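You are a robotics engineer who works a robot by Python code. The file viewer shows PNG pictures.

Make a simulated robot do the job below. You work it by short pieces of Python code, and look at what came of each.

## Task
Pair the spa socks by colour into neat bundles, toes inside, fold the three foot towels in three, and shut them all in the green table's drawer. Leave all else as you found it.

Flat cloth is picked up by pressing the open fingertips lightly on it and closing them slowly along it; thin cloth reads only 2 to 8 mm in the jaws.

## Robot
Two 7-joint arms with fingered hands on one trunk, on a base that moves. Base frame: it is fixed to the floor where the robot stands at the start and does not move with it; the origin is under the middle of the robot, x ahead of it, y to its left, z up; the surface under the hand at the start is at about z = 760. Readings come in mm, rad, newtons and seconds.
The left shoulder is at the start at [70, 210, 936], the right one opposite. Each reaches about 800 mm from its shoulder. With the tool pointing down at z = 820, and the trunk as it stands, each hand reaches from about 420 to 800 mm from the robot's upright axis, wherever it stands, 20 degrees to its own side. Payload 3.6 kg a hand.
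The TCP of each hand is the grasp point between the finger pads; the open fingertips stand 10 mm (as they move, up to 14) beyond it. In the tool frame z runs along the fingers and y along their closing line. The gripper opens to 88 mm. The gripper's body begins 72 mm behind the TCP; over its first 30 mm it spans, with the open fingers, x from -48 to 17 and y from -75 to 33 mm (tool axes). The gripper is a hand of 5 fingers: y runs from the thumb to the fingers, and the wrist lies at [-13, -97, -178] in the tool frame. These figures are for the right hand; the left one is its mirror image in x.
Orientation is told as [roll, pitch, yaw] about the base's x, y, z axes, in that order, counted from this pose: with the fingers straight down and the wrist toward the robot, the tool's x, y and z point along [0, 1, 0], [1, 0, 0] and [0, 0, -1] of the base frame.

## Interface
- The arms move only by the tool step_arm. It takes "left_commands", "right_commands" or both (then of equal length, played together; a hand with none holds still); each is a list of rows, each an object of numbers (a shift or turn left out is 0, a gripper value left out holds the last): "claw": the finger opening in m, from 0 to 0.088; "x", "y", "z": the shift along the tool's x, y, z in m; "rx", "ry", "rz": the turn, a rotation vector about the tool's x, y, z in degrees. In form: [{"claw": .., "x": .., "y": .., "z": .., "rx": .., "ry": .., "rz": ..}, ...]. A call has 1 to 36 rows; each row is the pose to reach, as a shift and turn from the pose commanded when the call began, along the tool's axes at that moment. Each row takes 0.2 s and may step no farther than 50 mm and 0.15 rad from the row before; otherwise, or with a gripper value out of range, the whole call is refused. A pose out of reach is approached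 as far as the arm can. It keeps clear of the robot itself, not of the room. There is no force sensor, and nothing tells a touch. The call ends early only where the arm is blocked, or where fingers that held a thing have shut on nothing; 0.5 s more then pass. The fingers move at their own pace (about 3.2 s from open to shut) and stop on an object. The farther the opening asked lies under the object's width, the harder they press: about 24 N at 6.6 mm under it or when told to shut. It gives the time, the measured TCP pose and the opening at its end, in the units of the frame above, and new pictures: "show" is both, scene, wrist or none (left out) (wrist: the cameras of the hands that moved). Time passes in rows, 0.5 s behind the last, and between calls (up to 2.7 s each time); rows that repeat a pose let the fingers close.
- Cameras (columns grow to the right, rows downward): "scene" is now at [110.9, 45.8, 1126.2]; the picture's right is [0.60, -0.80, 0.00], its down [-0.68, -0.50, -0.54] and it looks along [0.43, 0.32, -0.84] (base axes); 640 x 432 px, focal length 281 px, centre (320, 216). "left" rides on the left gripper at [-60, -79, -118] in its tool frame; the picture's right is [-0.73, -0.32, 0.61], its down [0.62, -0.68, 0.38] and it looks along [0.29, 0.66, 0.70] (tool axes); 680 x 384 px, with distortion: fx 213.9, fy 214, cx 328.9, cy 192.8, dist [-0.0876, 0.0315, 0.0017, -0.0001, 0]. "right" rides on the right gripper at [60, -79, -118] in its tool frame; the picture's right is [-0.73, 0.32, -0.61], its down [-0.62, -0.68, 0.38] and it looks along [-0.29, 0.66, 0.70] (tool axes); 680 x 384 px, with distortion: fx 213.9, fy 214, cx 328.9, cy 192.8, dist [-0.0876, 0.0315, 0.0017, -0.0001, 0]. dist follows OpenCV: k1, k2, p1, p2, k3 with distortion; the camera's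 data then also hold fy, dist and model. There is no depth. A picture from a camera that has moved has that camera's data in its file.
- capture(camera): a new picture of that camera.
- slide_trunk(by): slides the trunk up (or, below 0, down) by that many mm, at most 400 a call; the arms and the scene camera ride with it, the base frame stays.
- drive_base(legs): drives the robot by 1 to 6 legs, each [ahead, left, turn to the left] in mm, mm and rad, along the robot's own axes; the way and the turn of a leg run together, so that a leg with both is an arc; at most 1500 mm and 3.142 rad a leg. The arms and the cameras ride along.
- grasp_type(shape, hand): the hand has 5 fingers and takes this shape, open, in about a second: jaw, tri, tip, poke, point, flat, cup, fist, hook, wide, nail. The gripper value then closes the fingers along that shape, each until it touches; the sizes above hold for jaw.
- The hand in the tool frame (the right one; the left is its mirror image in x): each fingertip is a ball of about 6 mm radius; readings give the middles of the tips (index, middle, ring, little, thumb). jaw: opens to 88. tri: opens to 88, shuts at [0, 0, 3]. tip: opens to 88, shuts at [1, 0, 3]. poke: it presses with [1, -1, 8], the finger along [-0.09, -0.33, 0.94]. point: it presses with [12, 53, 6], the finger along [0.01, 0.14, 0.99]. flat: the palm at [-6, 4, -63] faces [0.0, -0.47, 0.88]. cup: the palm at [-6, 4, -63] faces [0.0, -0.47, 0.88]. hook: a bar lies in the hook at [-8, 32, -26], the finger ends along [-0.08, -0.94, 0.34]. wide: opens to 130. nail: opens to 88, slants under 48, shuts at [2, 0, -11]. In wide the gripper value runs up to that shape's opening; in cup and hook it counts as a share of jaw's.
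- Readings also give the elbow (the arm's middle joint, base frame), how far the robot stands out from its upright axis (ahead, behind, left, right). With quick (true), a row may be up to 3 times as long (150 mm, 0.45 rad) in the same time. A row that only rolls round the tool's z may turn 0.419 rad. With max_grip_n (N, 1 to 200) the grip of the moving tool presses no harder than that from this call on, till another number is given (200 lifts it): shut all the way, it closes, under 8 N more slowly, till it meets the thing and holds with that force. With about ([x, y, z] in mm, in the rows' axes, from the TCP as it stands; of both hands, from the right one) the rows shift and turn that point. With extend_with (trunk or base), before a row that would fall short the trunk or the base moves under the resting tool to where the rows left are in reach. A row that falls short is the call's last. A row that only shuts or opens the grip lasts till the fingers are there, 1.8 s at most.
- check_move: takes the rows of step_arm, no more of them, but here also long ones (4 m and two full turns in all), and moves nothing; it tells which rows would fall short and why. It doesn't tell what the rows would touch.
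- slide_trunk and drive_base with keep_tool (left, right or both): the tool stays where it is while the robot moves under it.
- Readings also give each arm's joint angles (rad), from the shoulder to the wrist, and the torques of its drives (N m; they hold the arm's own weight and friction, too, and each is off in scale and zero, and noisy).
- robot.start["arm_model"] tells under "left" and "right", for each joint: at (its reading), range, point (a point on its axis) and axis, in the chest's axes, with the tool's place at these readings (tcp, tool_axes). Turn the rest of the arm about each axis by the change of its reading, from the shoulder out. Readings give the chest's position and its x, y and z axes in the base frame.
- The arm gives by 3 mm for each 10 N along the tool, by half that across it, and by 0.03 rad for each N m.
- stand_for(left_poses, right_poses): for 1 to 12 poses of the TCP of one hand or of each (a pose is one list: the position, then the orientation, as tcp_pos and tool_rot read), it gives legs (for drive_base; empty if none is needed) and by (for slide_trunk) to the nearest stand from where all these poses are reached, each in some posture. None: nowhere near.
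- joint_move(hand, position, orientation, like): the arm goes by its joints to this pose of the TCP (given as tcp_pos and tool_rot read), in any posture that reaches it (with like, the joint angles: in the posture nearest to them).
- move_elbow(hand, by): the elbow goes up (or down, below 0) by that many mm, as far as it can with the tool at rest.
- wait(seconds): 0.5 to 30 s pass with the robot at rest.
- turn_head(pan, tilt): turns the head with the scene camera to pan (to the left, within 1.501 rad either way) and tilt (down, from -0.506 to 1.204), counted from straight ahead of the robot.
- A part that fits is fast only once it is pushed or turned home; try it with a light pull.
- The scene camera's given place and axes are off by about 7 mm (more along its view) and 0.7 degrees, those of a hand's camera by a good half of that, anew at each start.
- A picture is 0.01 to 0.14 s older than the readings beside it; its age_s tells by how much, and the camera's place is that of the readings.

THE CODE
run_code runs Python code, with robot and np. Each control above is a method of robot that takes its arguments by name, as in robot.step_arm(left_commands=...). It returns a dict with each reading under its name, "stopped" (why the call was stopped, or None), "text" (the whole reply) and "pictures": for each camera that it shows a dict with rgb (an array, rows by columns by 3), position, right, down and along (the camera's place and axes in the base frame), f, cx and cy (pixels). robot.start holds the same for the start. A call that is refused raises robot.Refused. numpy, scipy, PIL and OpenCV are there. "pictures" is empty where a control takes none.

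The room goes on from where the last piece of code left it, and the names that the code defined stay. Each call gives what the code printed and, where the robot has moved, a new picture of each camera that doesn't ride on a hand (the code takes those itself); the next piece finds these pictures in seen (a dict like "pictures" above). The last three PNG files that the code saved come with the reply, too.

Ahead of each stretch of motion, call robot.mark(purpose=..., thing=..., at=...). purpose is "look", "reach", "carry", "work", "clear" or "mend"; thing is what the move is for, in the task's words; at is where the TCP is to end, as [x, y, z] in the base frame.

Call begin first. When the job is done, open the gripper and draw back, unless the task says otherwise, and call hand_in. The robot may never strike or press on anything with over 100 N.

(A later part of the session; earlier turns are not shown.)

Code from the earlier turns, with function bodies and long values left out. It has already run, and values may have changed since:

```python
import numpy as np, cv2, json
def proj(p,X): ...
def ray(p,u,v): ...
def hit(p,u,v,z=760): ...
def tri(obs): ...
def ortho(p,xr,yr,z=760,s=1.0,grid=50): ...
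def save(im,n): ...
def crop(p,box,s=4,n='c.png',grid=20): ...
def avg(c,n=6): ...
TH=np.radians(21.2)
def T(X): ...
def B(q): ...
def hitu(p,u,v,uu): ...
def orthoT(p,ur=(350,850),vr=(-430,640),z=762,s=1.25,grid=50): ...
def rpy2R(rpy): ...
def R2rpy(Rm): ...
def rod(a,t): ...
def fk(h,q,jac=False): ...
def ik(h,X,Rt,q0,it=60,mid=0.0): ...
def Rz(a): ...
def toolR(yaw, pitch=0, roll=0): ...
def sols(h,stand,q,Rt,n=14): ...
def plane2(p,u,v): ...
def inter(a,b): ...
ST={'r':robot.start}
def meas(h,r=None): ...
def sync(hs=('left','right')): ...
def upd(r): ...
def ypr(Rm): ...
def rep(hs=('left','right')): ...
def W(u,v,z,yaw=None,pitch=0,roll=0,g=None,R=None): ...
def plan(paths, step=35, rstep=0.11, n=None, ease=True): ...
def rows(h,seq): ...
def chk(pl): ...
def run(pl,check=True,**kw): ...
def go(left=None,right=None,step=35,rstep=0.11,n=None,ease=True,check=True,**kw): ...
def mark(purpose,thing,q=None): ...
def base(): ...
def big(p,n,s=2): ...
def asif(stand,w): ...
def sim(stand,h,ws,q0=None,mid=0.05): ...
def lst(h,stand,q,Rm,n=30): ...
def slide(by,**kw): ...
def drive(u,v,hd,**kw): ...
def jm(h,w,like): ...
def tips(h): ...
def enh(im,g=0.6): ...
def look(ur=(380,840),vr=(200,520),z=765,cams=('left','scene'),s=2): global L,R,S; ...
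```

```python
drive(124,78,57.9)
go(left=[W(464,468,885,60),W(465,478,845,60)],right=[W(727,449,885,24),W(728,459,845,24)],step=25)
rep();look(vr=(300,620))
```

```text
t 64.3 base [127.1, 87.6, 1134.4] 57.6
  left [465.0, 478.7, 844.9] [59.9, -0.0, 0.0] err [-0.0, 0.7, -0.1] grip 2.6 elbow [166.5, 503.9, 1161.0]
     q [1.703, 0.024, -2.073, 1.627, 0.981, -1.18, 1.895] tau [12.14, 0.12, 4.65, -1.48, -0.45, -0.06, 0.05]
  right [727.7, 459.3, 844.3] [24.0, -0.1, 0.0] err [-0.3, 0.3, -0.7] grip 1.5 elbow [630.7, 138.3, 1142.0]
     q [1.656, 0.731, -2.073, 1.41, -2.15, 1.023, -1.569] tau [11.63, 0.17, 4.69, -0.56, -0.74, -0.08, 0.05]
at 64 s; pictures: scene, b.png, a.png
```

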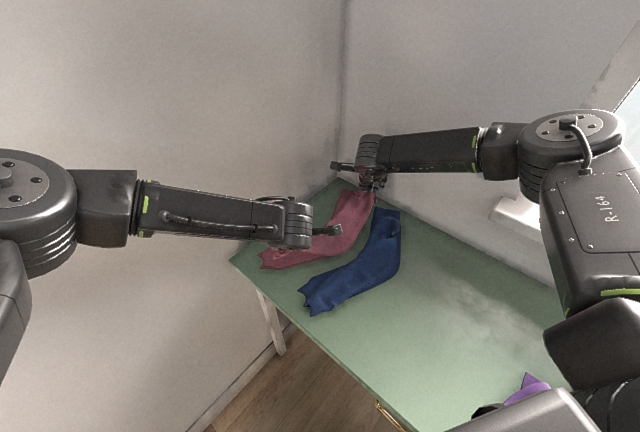

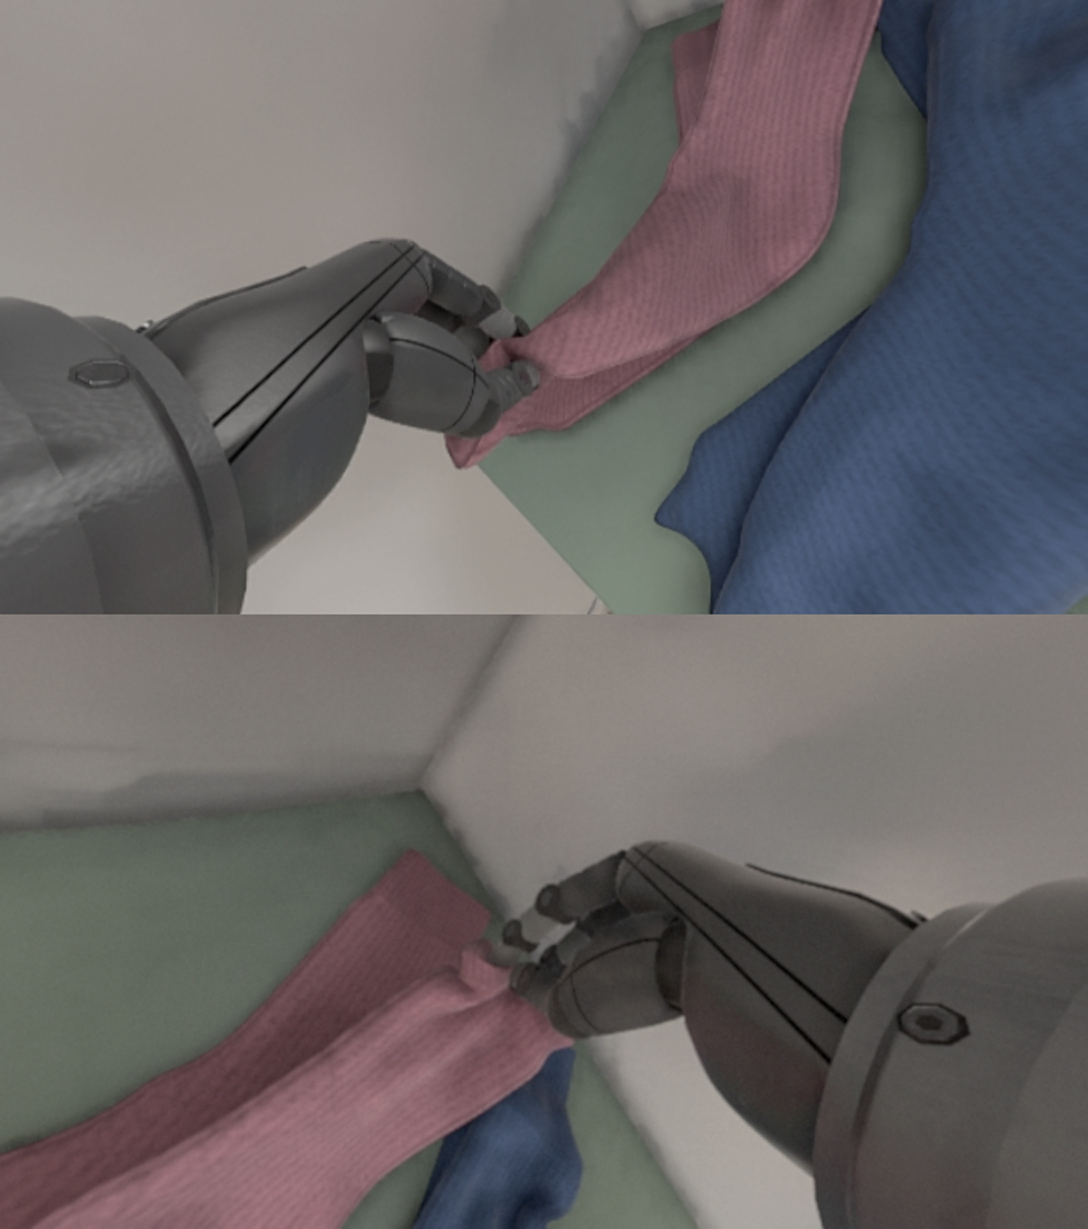

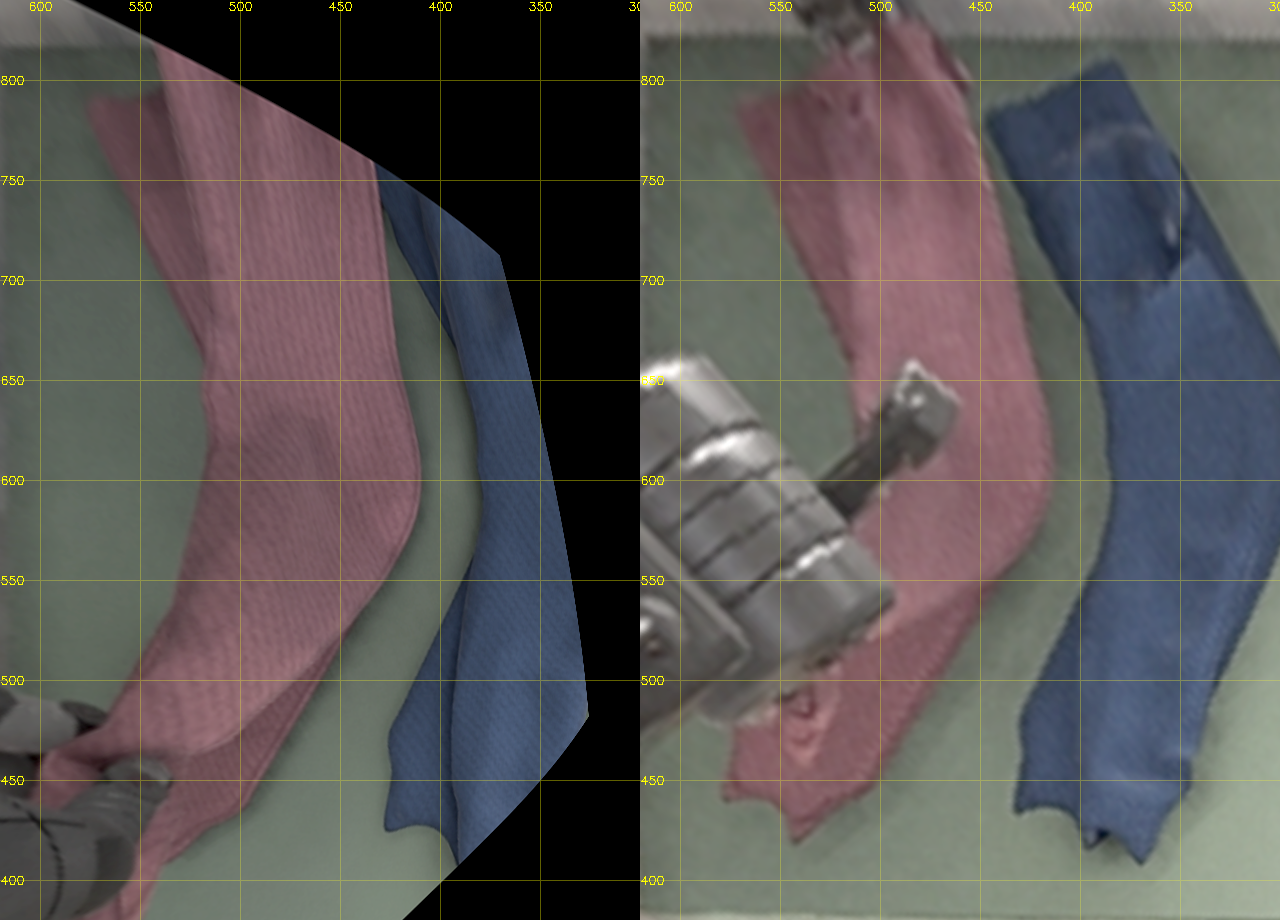

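```python
go(left=[W(467,490,822,60),W(467,516,797,60),W(466,529,779,60)],right=[W(731,471,822,24),W(732,497,797,24),W(731,511,779,24)],step=16)
rep();look(vr=(300,620))
```

```text
t 66.7 base [127.1, 87.6, 1135.4] 57.6
  left [466.3, 529.3, 778.7] [59.9, -0.0, 0.0] err [0.3, 0.3, -0.3] grip 2.6 elbow [153.2, 511.2, 1097.0]
     q [1.487, 0.072, -2.051, 1.41, 0.824, -1.084, 1.761] tau [13.24, -0.95, 4.7, -0.53, -0.35, -0.07, 0.06]
  right [731.1, 511.4, 778.7] [24.0, -0.1, 0.0] err [0.1, 0.4, -0.3] grip 1.5 elbow [594.2, 201.8, 1091.0]
     q [1.463, 0.487, -2.047, 0.997, -2.103, 0.881, -1.642] tau [13.13, 1.89, 3.4, -0.97, -0.57, -0.07, 0.06]
at 67 s; pictures: scene, b.png, a.png
```

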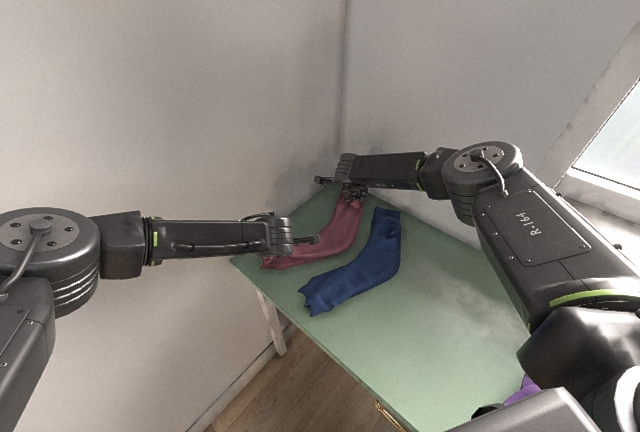

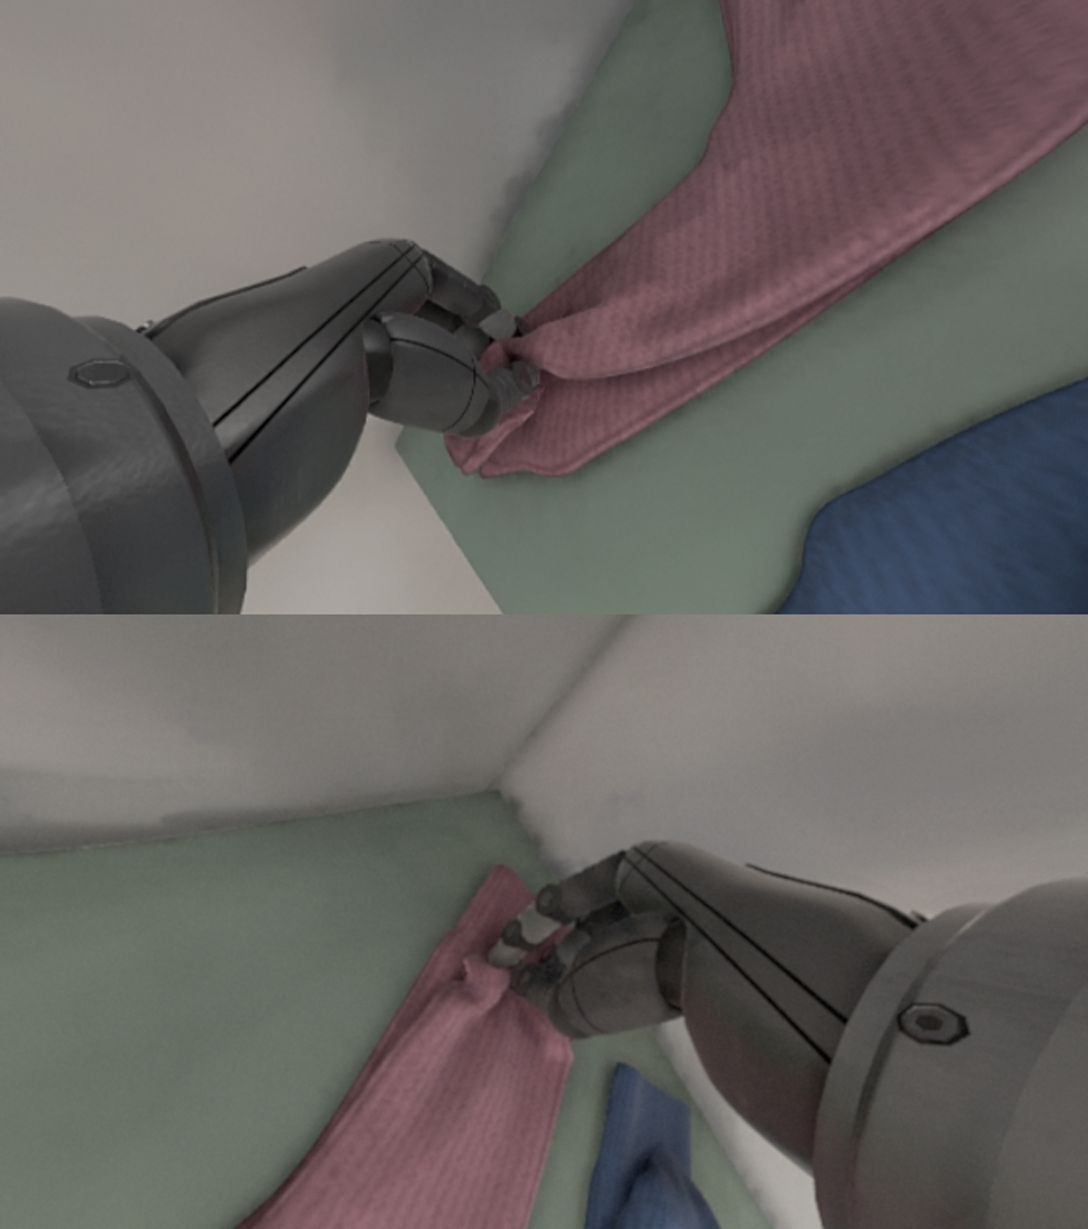

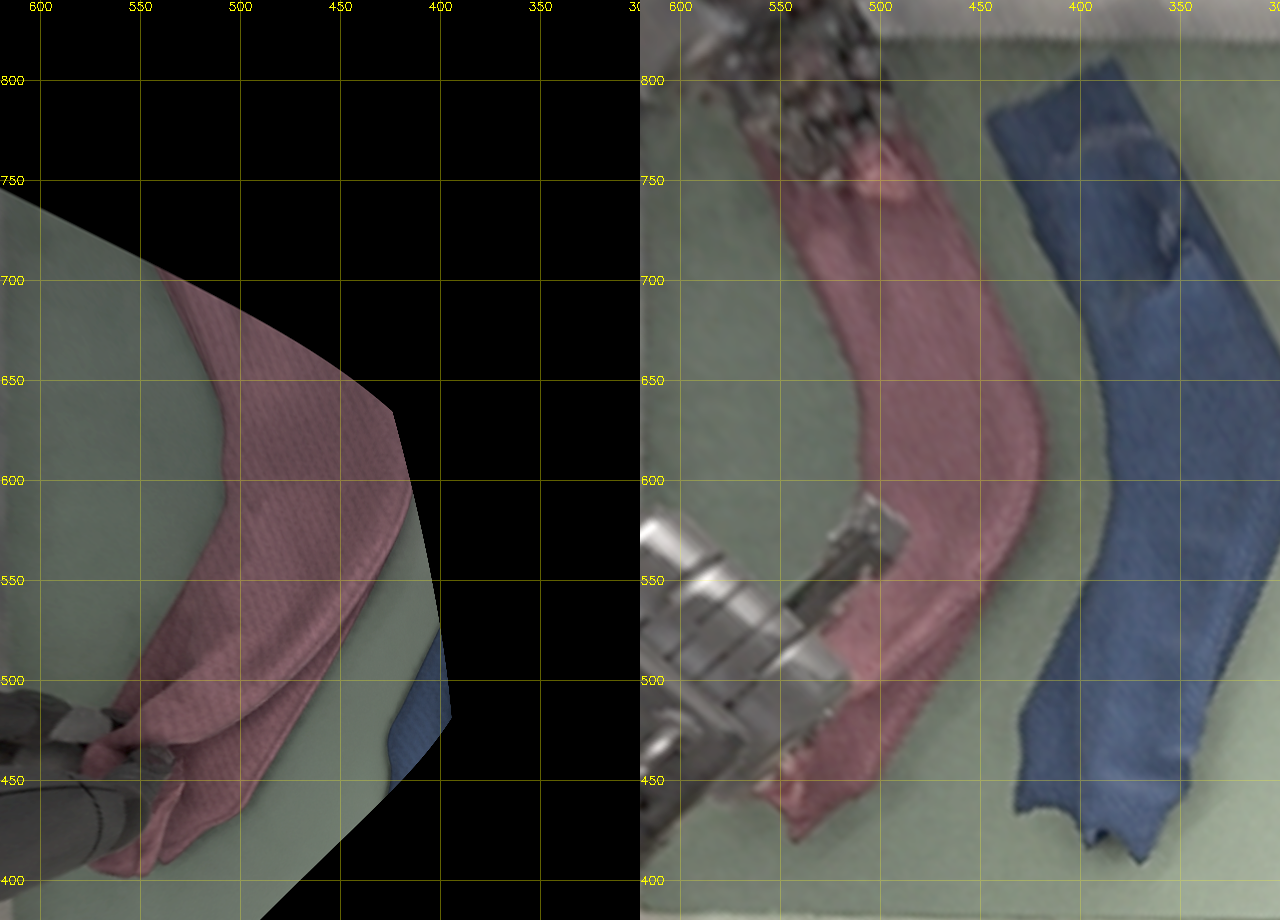

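```python
mark('clear','pink sock',(455,515,830))
go(left=[W(465,527,780,60,g=0.06)],right=[W(748,519,779,24,g=0.052)],n=10,ease=False)
go(left=[W(458,517,830,60)],right=[W(725,500,830,24)],step=20)
rep();look(vr=(300,620))
```

```text
t 70.8 base [127.1, 87.6, 1134.4] 57.6
  left [458.1, 517.4, 829.3] [59.9, -0.0, 0.0] err [0.1, 0.4, -0.7] grip 58.8 elbow [142.9, 520.5, 1130.0]
     q [1.595, 0.12, -2.005, 1.567, 0.888, -1.173, 1.77] tau [13.34, 0.37, 5.15, -0.82, -0.32, -0.09, 0.0]
  right [725.7, 499.8, 830.1] [24.0, -0.0, 0.1] err [0.7, -0.2, 0.1] grip 51.8 elbow [612.1, 178.8, 1125.0]
     q [1.585, 0.588, -2.04, 1.201, -2.105, 0.988, -1.621] tau [13.05, 1.01, 4.44, -0.79, -0.54, 0.04, -0.02]
at 71 s; pictures: scene, b.png, a.png
```

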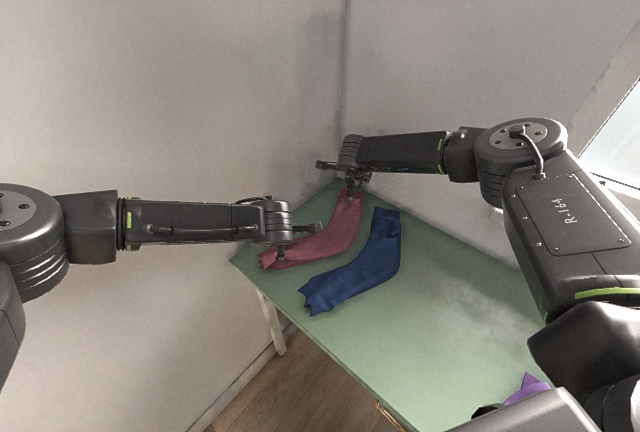

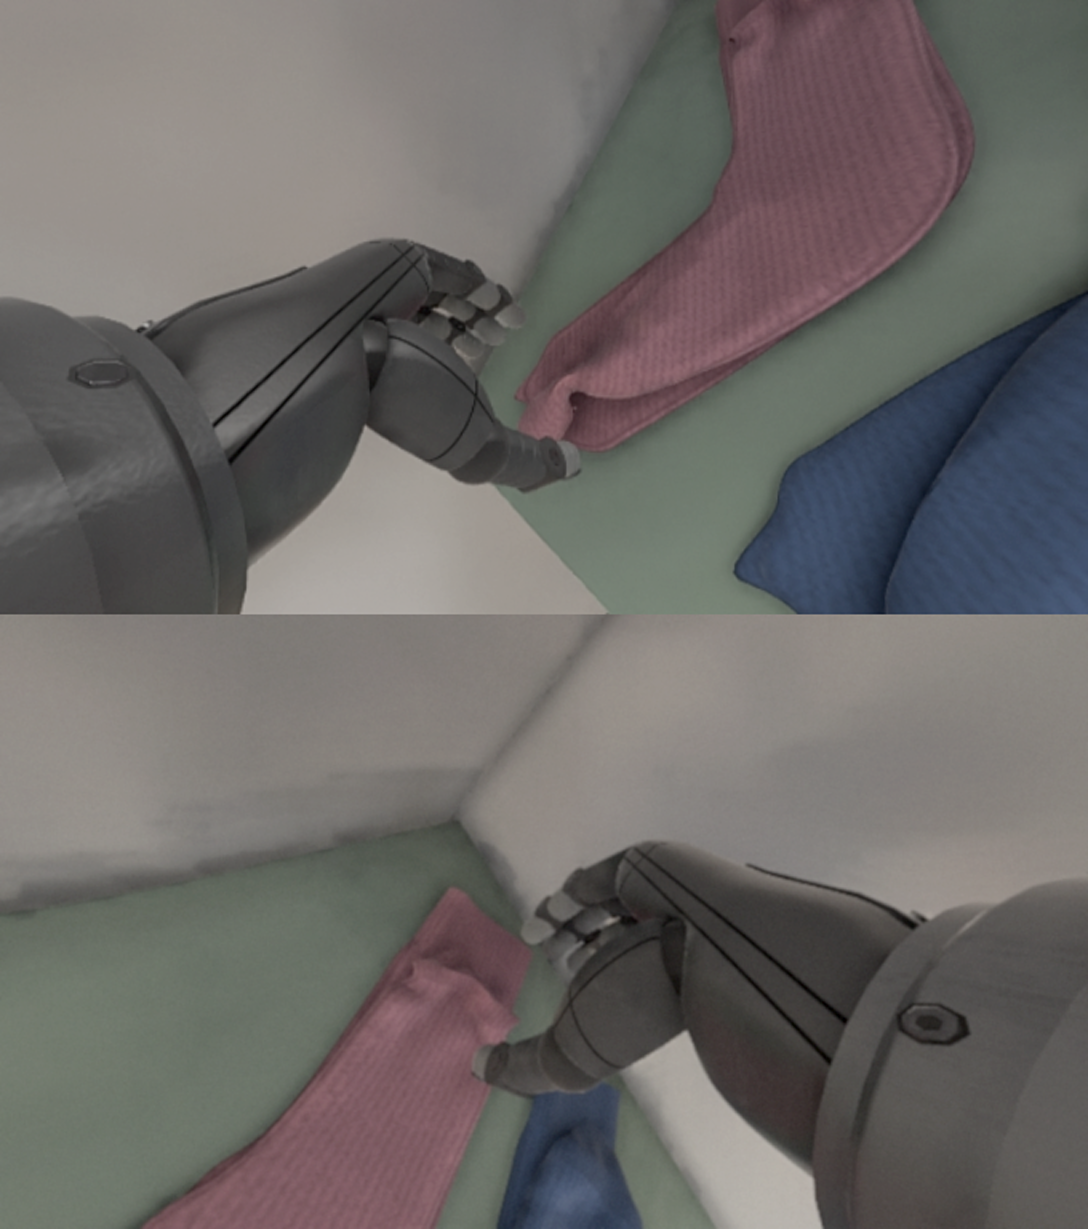

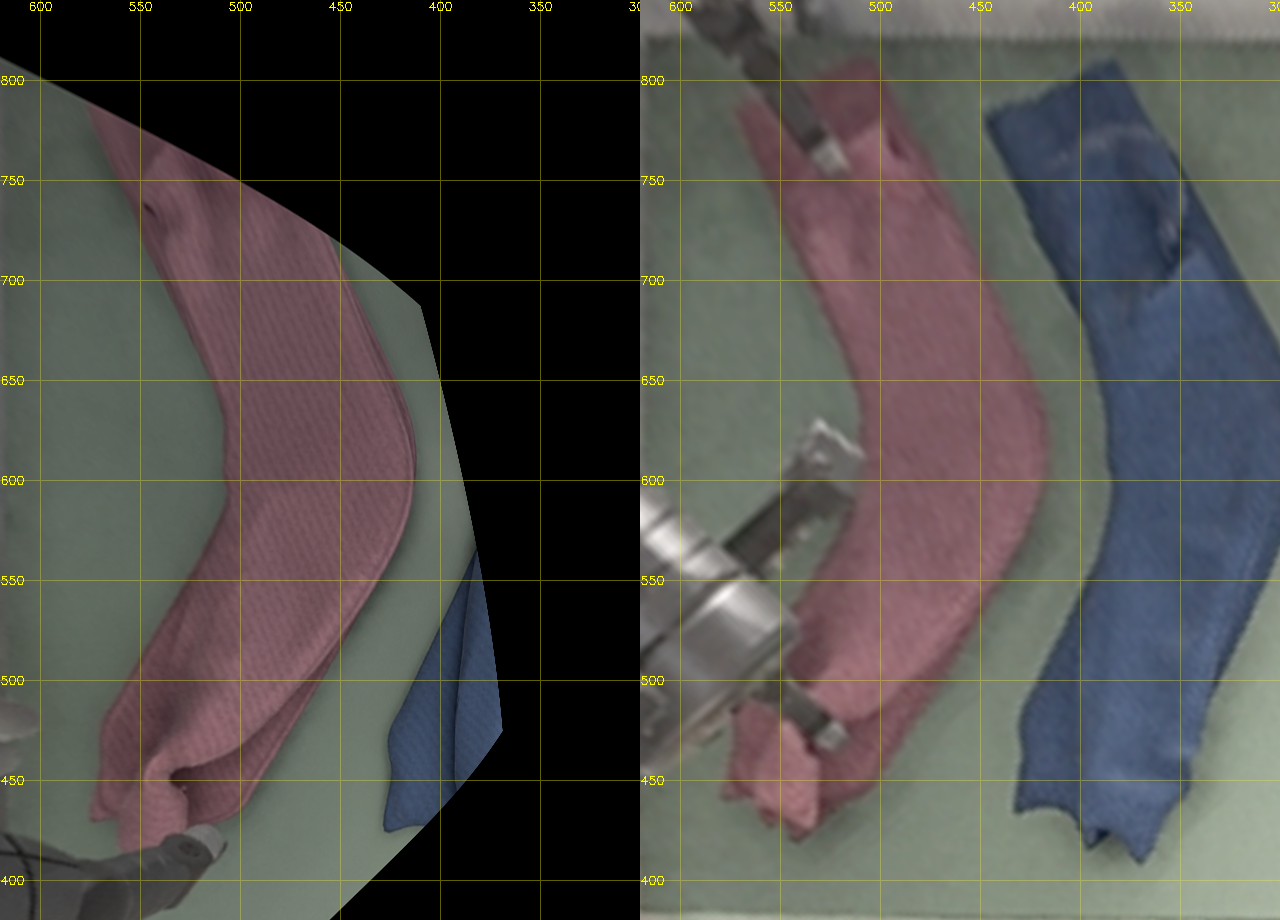

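```python
def cur_stand():
    u,v,hd=base();return (u,v,hd,ST['r']['chest position'][2]-936)
def simplan(pl,stand=None,every=3,q0=None):
    stand=stand or cur_stand();c=B([stand[0],stand[1],936+stand[3]]);Rc=Rz(TH+np.radians(stand[2]))
    for h,seq in pl.items():
        q=np.array(ST['r'][h+'_joint angles'] if q0 is None else q0)
        for i,(X,Rm,g) in enumerate(seq):
            q,e,p=ik(h,Rc.T@(X-c),Rc.T@Rm,q,it=30)
            if i%every==0 or i==len(seq)-1: print('   ',h,T(X).round().tolist(),ypr(Rm).round().tolist(),'e%.0f'%e,'elb',T(Rc@p[3]+c).round().tolist(),'wr',T(Rc@p[5]+c).round().tolist(),np.round(q,2).tolist())
SB=(135,35,57.6,200)
print(T(toolR(60,0,30)[:,2]))
ws=[W(455,530,830,60,0,-25),W(455,530,770,60,0,-25),W(385,520,800,60,0,-25),W(440,500,870,60,0,10),W(500,480,800,65,0,45),W(690,480,770,100,0,0),W(600,440,860,100,0,-20),W(540,420,800,100,0,-40)]
sim(SB,'right',ws,mid=0.0)
print(chk({'right':[asif(SB,w)[:2]+(0.06,) for w in ws]}))
ws=[W(466,464,830,60),W(380,465,825,60),W(300,470,810,65),W(220,475,790,70),W(150,480,770,75)]
sim(SB,'left',ws,mid=0.0)
print(chk({'left':[asif(SB,w)[:2]+(0.06,) for w in ws]}))
```

```text
[-0.4  0.2 -0.9]
    right [455.0, 530.0, 830.0] err 0.1 elbow [488.0, 256.0, 1130.0] wrist [351.0, 478.0, 996.0] [1.6, -0.02, -2.1, 1.26, -2.15, 1.3, -1.79]
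    right [455.0, 530.0, 770.0] err 0.1 elbow [472.0, 259.0, 1089.0] wrist [351.0, 478.0, 936.0] [1.47, -0.08, -2.16, 1.13, -2.22, 1.22, -1.77]
    right [385.0, 520.0, 800.0] err 0.2 elbow [447.0, 271.0, 1106.0] wrist [281.0, 468.0, 966.0] [1.52, -0.16, -2.11, 1.23, -2.17, 1.38, -1.68]
    right [440.0, 500.0, 870.0] err 0.0 elbow [591.0, 173.0, 1145.0] wrist [429.0, 394.0, 1043.0] [1.64, 0.42, -1.95, 1.73, -2.27, 0.96, -1.48]
    right [500.0, 480.0, 800.0] err 0.0 elbow [630.0, 99.0, 1082.0] wrist [581.0, 335.0, 917.0] [1.41, 0.68, -2.06, 1.5, -2.26, 0.01, -1.52]
    right [690.0, 480.0, 770.0] err 29.2 elbow [598.0, 159.0, 1099.0] wrist [721.0, 365.0, 930.0] [1.52, 0.43, -2.54, 0.81, -2.83, -0.47, -1.54]
    right [600.0, 440.0, 860.0] err 0.0 elbow [612.0, 118.0, 1221.0] wrist [568.0, 336.0, 1031.0] [1.98, 0.55, -2.53, 1.74, -2.36, 0.41, -2.16]
    right [540.0, 420.0, 800.0] err 3.7 elbow [580.0, 182.0, 1177.0] wrist [452.0, 309.0, 946.0] [1.79, 0.34, -2.54, 1.91, -2.83, 1.02, -1.77]
right hand would fall short: row 1, 2, 3, 4, 5, 6, 7, 8 (row 1: the arm would meet the other arm; short by 122.0 mm and 0.332 rad; the last pose is in reach with the trunk moved by 50.0 mm; with extend_with the robot looks for a place from which the rows are in reach)
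    left [466.0, 464.0, 830.0] err 0.0 elbow [154.0, 469.0, 1130.0] wrist [407.0, 386.0, 1008.0] [1.59, 0.11, -2.01, 1.55, 0.89, -1.17, 1.77]
    left [380.0, 465.0, 825.0] err 0.0 elbow [88.0, 499.0, 1140.0] wrist [321.0, 387.0, 1003.0] [1.63, 0.34, -2.08, 1.9, 0.76, -1.21, 1.9]
    left [300.0, 470.0, 810.0] err 0.2 elbow [28.0, 512.0, 1137.0] wrist [247.0, 388.0, 988.0] [1.63, 0.54, -2.17, 2.11, 0.63, -1.28, 2.03]
    left [220.0, 475.0, 790.0] err 0.4 elbow [-38.0, 511.0, 1127.0] wrist [175.0, 388.0, 968.0] [1.61, 0.75, -2.29, 2.26, 0.47, -1.31, 2.11]
    left [150.0, 480.0, 770.0] err 0.2 elbow [-99.0, 498.0, 1118.0] wrist [112.0, 390.0, 948.0] [1.58, 0.94, -2.4, 2.33, 0.3, -1.29, 2.15]
every row is in reach
at 71 s; pictures: scene
```

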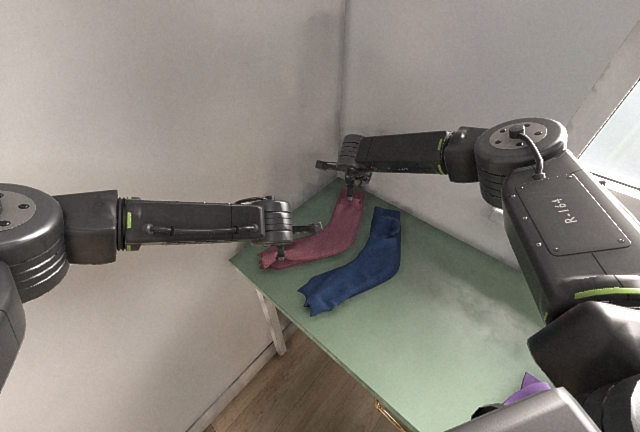

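```python
mark('reach','pink socks',(455,530,800))
drive(132,35,57.6)
go(left=[W(330,468,820,63),W(190,470,785,72),W(150,470,775,75)],right=[W(680,460,850,30,0,0,g=0.07),W(530,510,850,55,0,-18,g=0.085),W(455,532,815,60,0,-25,g=0.088)],step=35)
rep();look(vr=(300,620),cams=('right','scene'))
```

```text
t 76.5 base [132.3, 29.5, 1135.0] 57.8
  left [150.9, 469.6, 775.5] [74.8, -0.1, 0.1] err [0.9, -0.4, 0.5] grip 58.8 elbow [-108.2, 492.5, 1107.0]
     q [1.527, 0.963, -2.314, 2.372, 0.311, -1.358, 2.105] tau [7.56, -0.19, 3.65, 1.95, -0.36, -0.24, 0.06]
  right [454.7, 531.4, 815.3] [59.9, -0.0, -24.9] err [-0.3, -0.6, 0.3] grip 82.9 elbow [485.2, 252.6, 1116.0]
     q [1.555, -0.019, -2.086, 1.234, -2.196, 1.297, -1.801] tau [12.68, 1.21, 3.92, -0.59, -0.72, 0.22, 0.04]
at 77 s; pictures: scene, b.png, a.png
```

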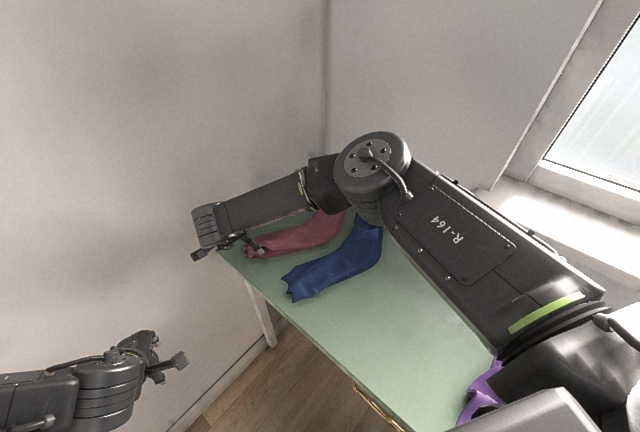

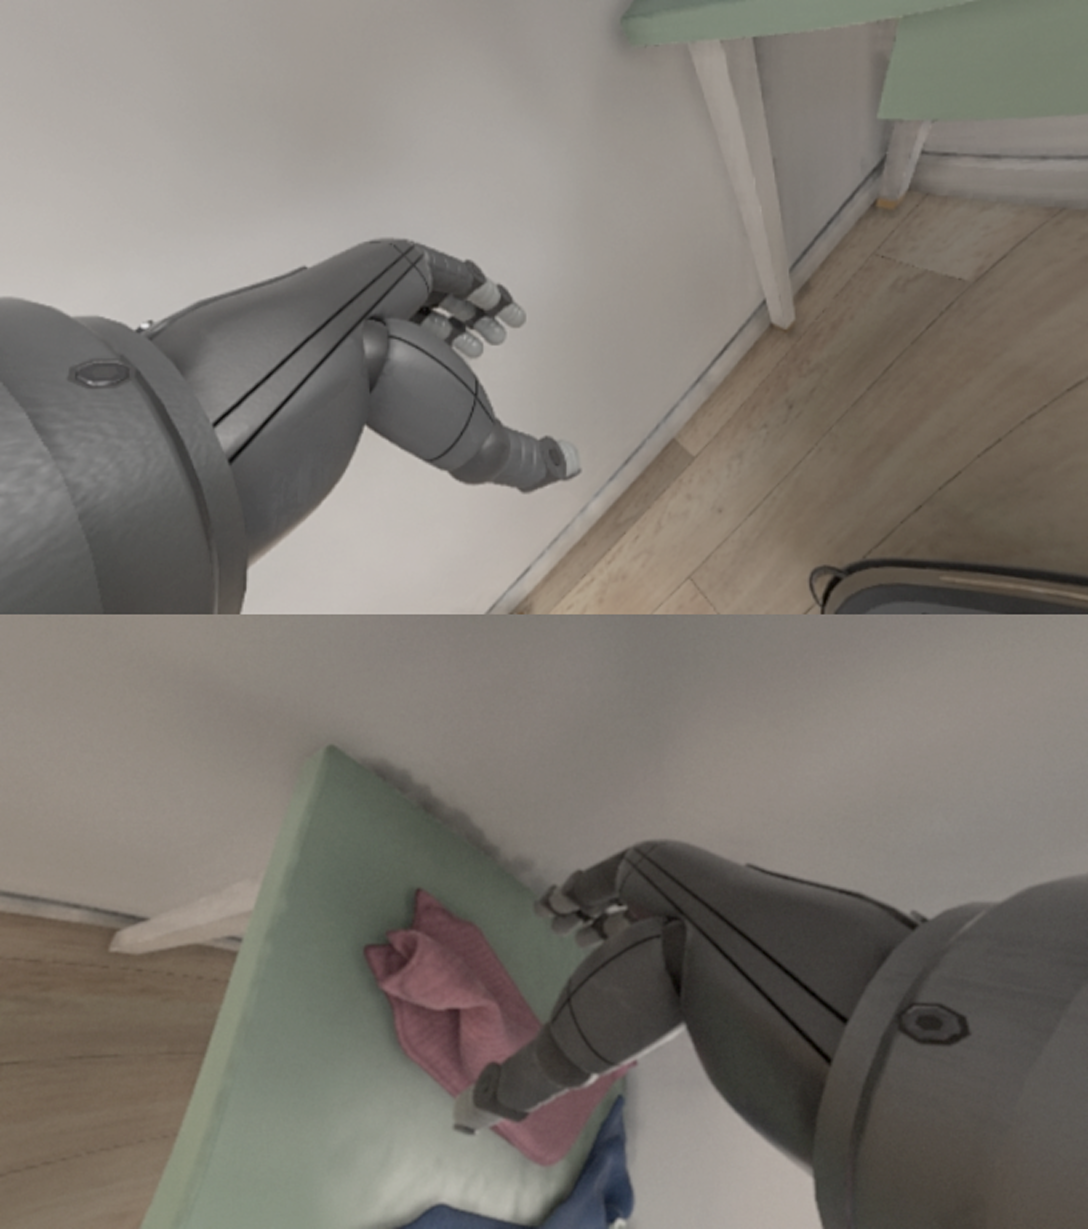

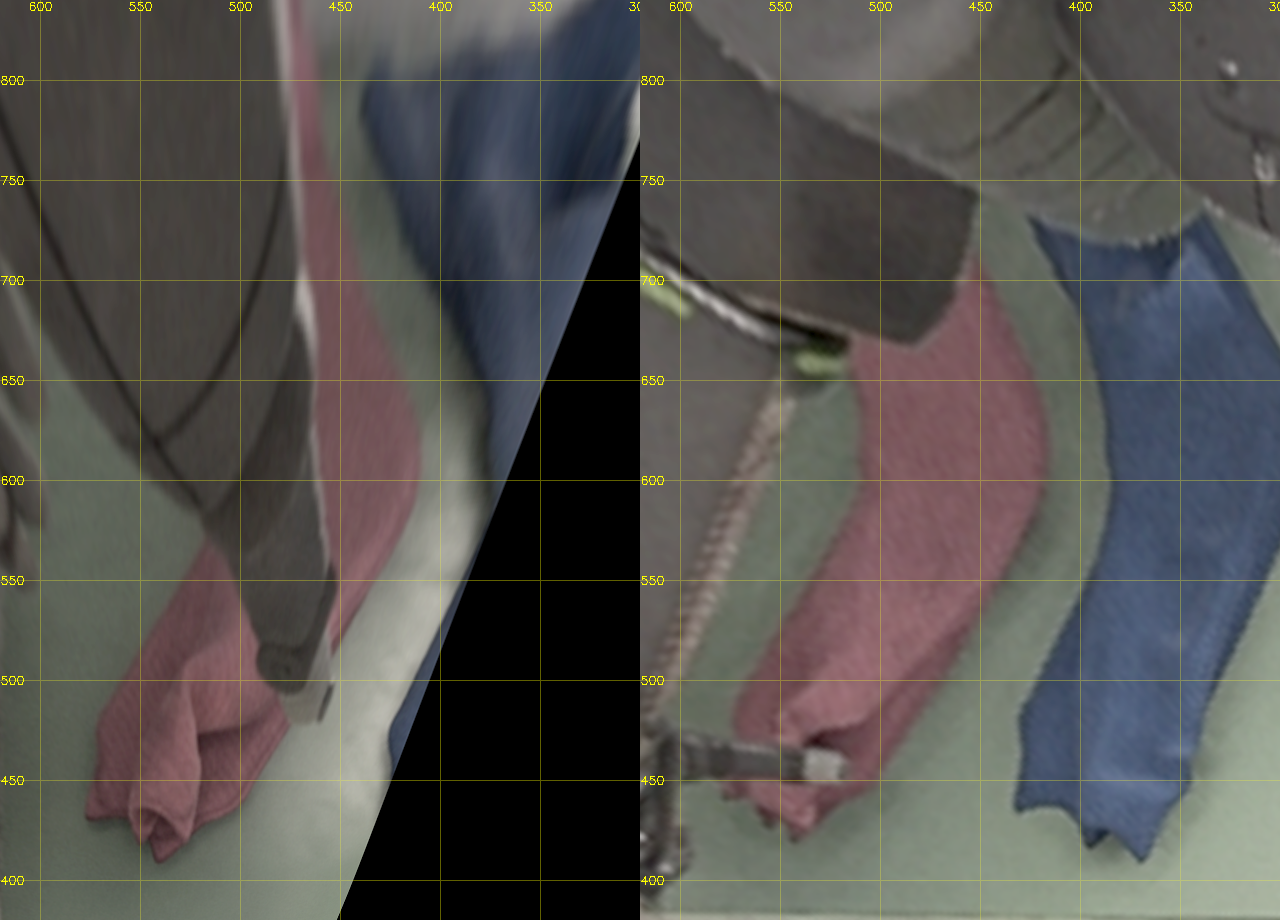

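```python
go(right=[W(455,533,790,60,1.5,-25,g=0.08),W(455,533,767.5,60,1.5,-25,g=0.078)],step=16)
rep(['right']);print(tips('right'))
mark('work','pink socks',(455,533,768))
go(right=[W(455,533,767.5,60,0.5,-25,g=0.0)],n=17,ease=False)
rep(['right']);print(tips('right'));look(vr=(300,620),cams=('right','scene'))
```

```text
t 77.9 base [132.3, 29.5, 1135.2] 57.8
  right [454.6, 532.7, 769.5] [59.8, 1.7, -25.1] err [-0.4, -0.3, 2.0] grip 77.0 elbow [477.1, 248.3, 1068.0]
     q [1.389, -0.028, -2.019, 1.131, -2.377, 1.297, -1.803] tau [10.6, -1.01, 2.96, -0.32, -0.39, 0.0, 0.07]
[[474.1 573.6 765.6]
 [486.  566.8 772.2]
 [496.1 561.8 780.6]
 [499.9 557.4 798.6]
 [433.5 493.4 765.8]]
t 82.3 base [132.3, 29.5, 1135.1] 57.8
  right [453.7, 534.2, 770.1] [60.3, 0.6, -25.1] err [-1.3, 1.2, 2.6] grip 9.2 elbow [476.1, 248.6, 1068.0]
     q [1.391, -0.031, -2.014, 1.115, -2.358, 1.288, -1.836] tau [9.59, 1.71, 2.31, -0.05, 0.39, 0.25, -0.05]
[[458.9 544.6 767.9]
 [466.8 539.1 771.2]
 [476.7 529.8 779.4]
 [481.9 526.4 794.5]
 [452.1 532.1 770. ]]
at 83 s; pictures: scene, b.png, a.png
```

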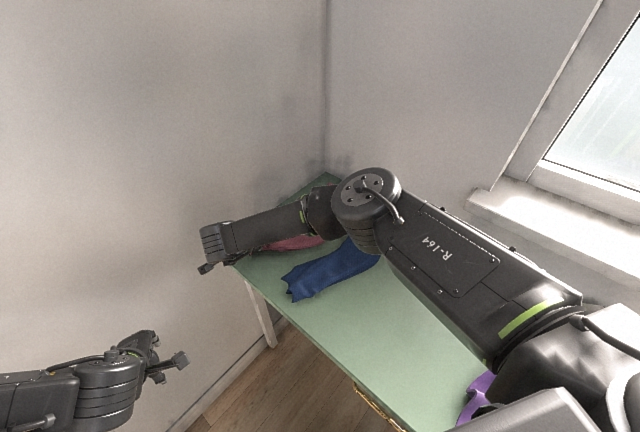

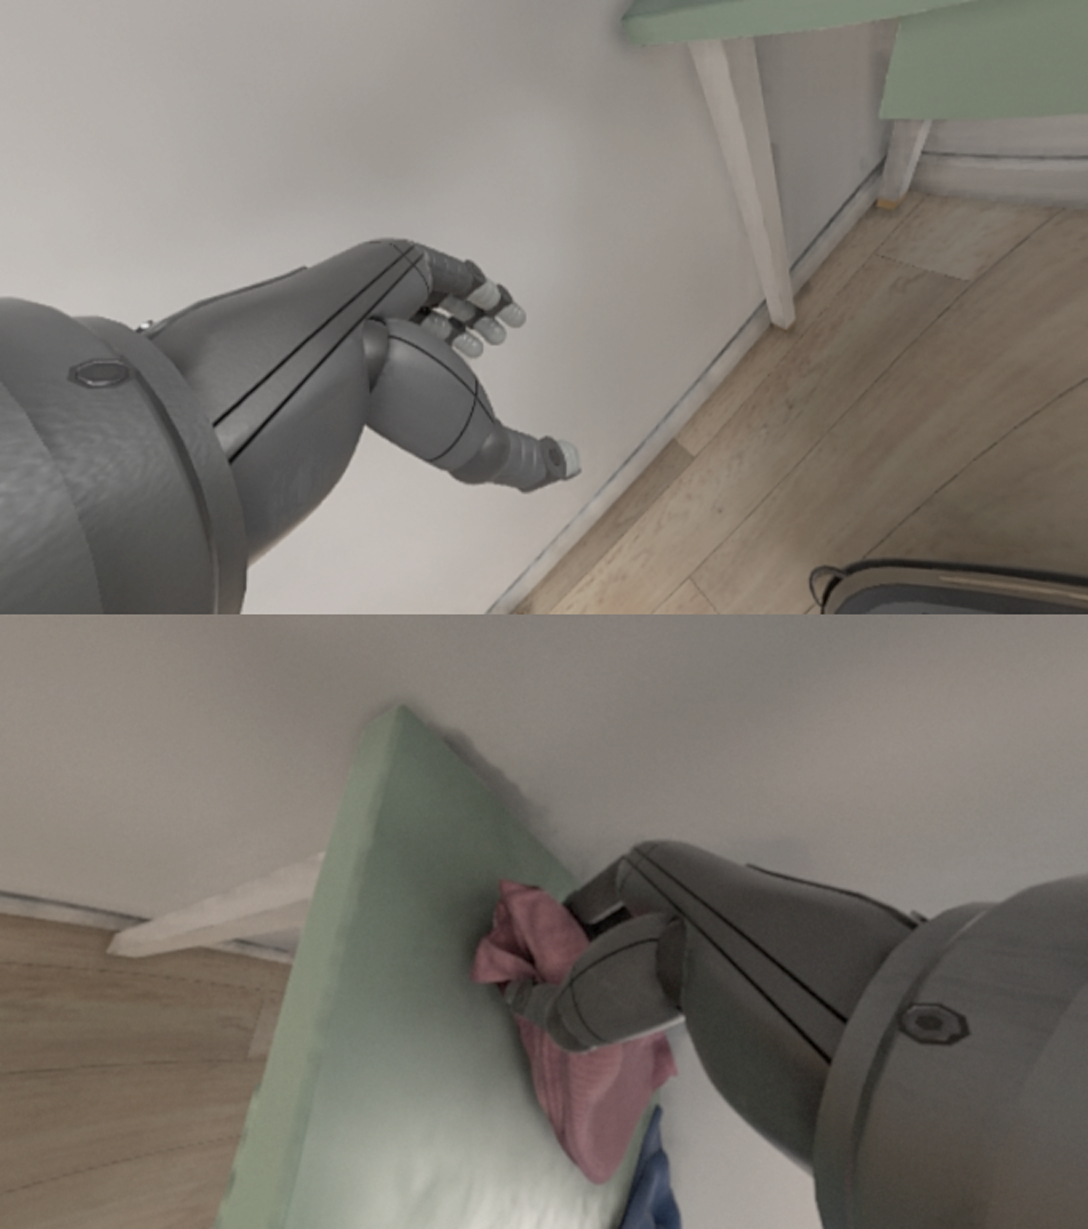

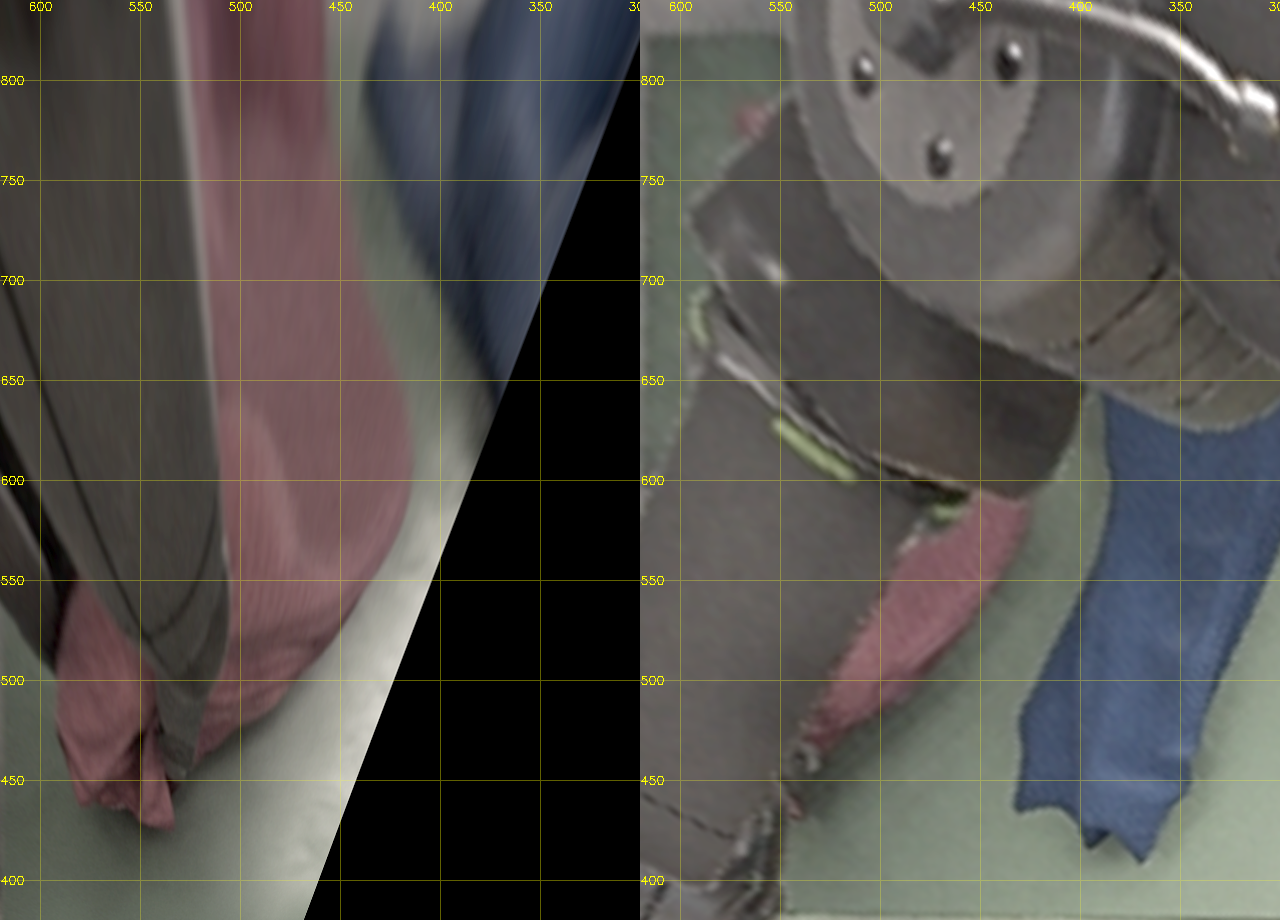

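```python
mark('work','pink socks',(400,525,835))
go(right=[W(440,532,780,60,0,-22),W(378,528,790,60,0,-12),W(400,522,838,60,0,10)],step=22)
rep(['right']);look(ur=(340,820),vr=(300,620),cams=('right','scene'))
```

```text
t 85.1 base [132.3, 29.5, 1135.7] 57.8
  right [400.0, 521.6, 838.0] [60.0, -0.1, 9.9] err [0.0, -0.4, 0.0] grip 4.1 elbow [561.9, 196.1, 1102.0]
     q [1.485, 0.302, -1.852, 1.618, -2.36, 1.031, -1.491] tau [12.07, 0.59, 5.36, 0.5, -0.56, -0.02, 0.02]
at 85 s; pictures: scene, b.png, a.png
```

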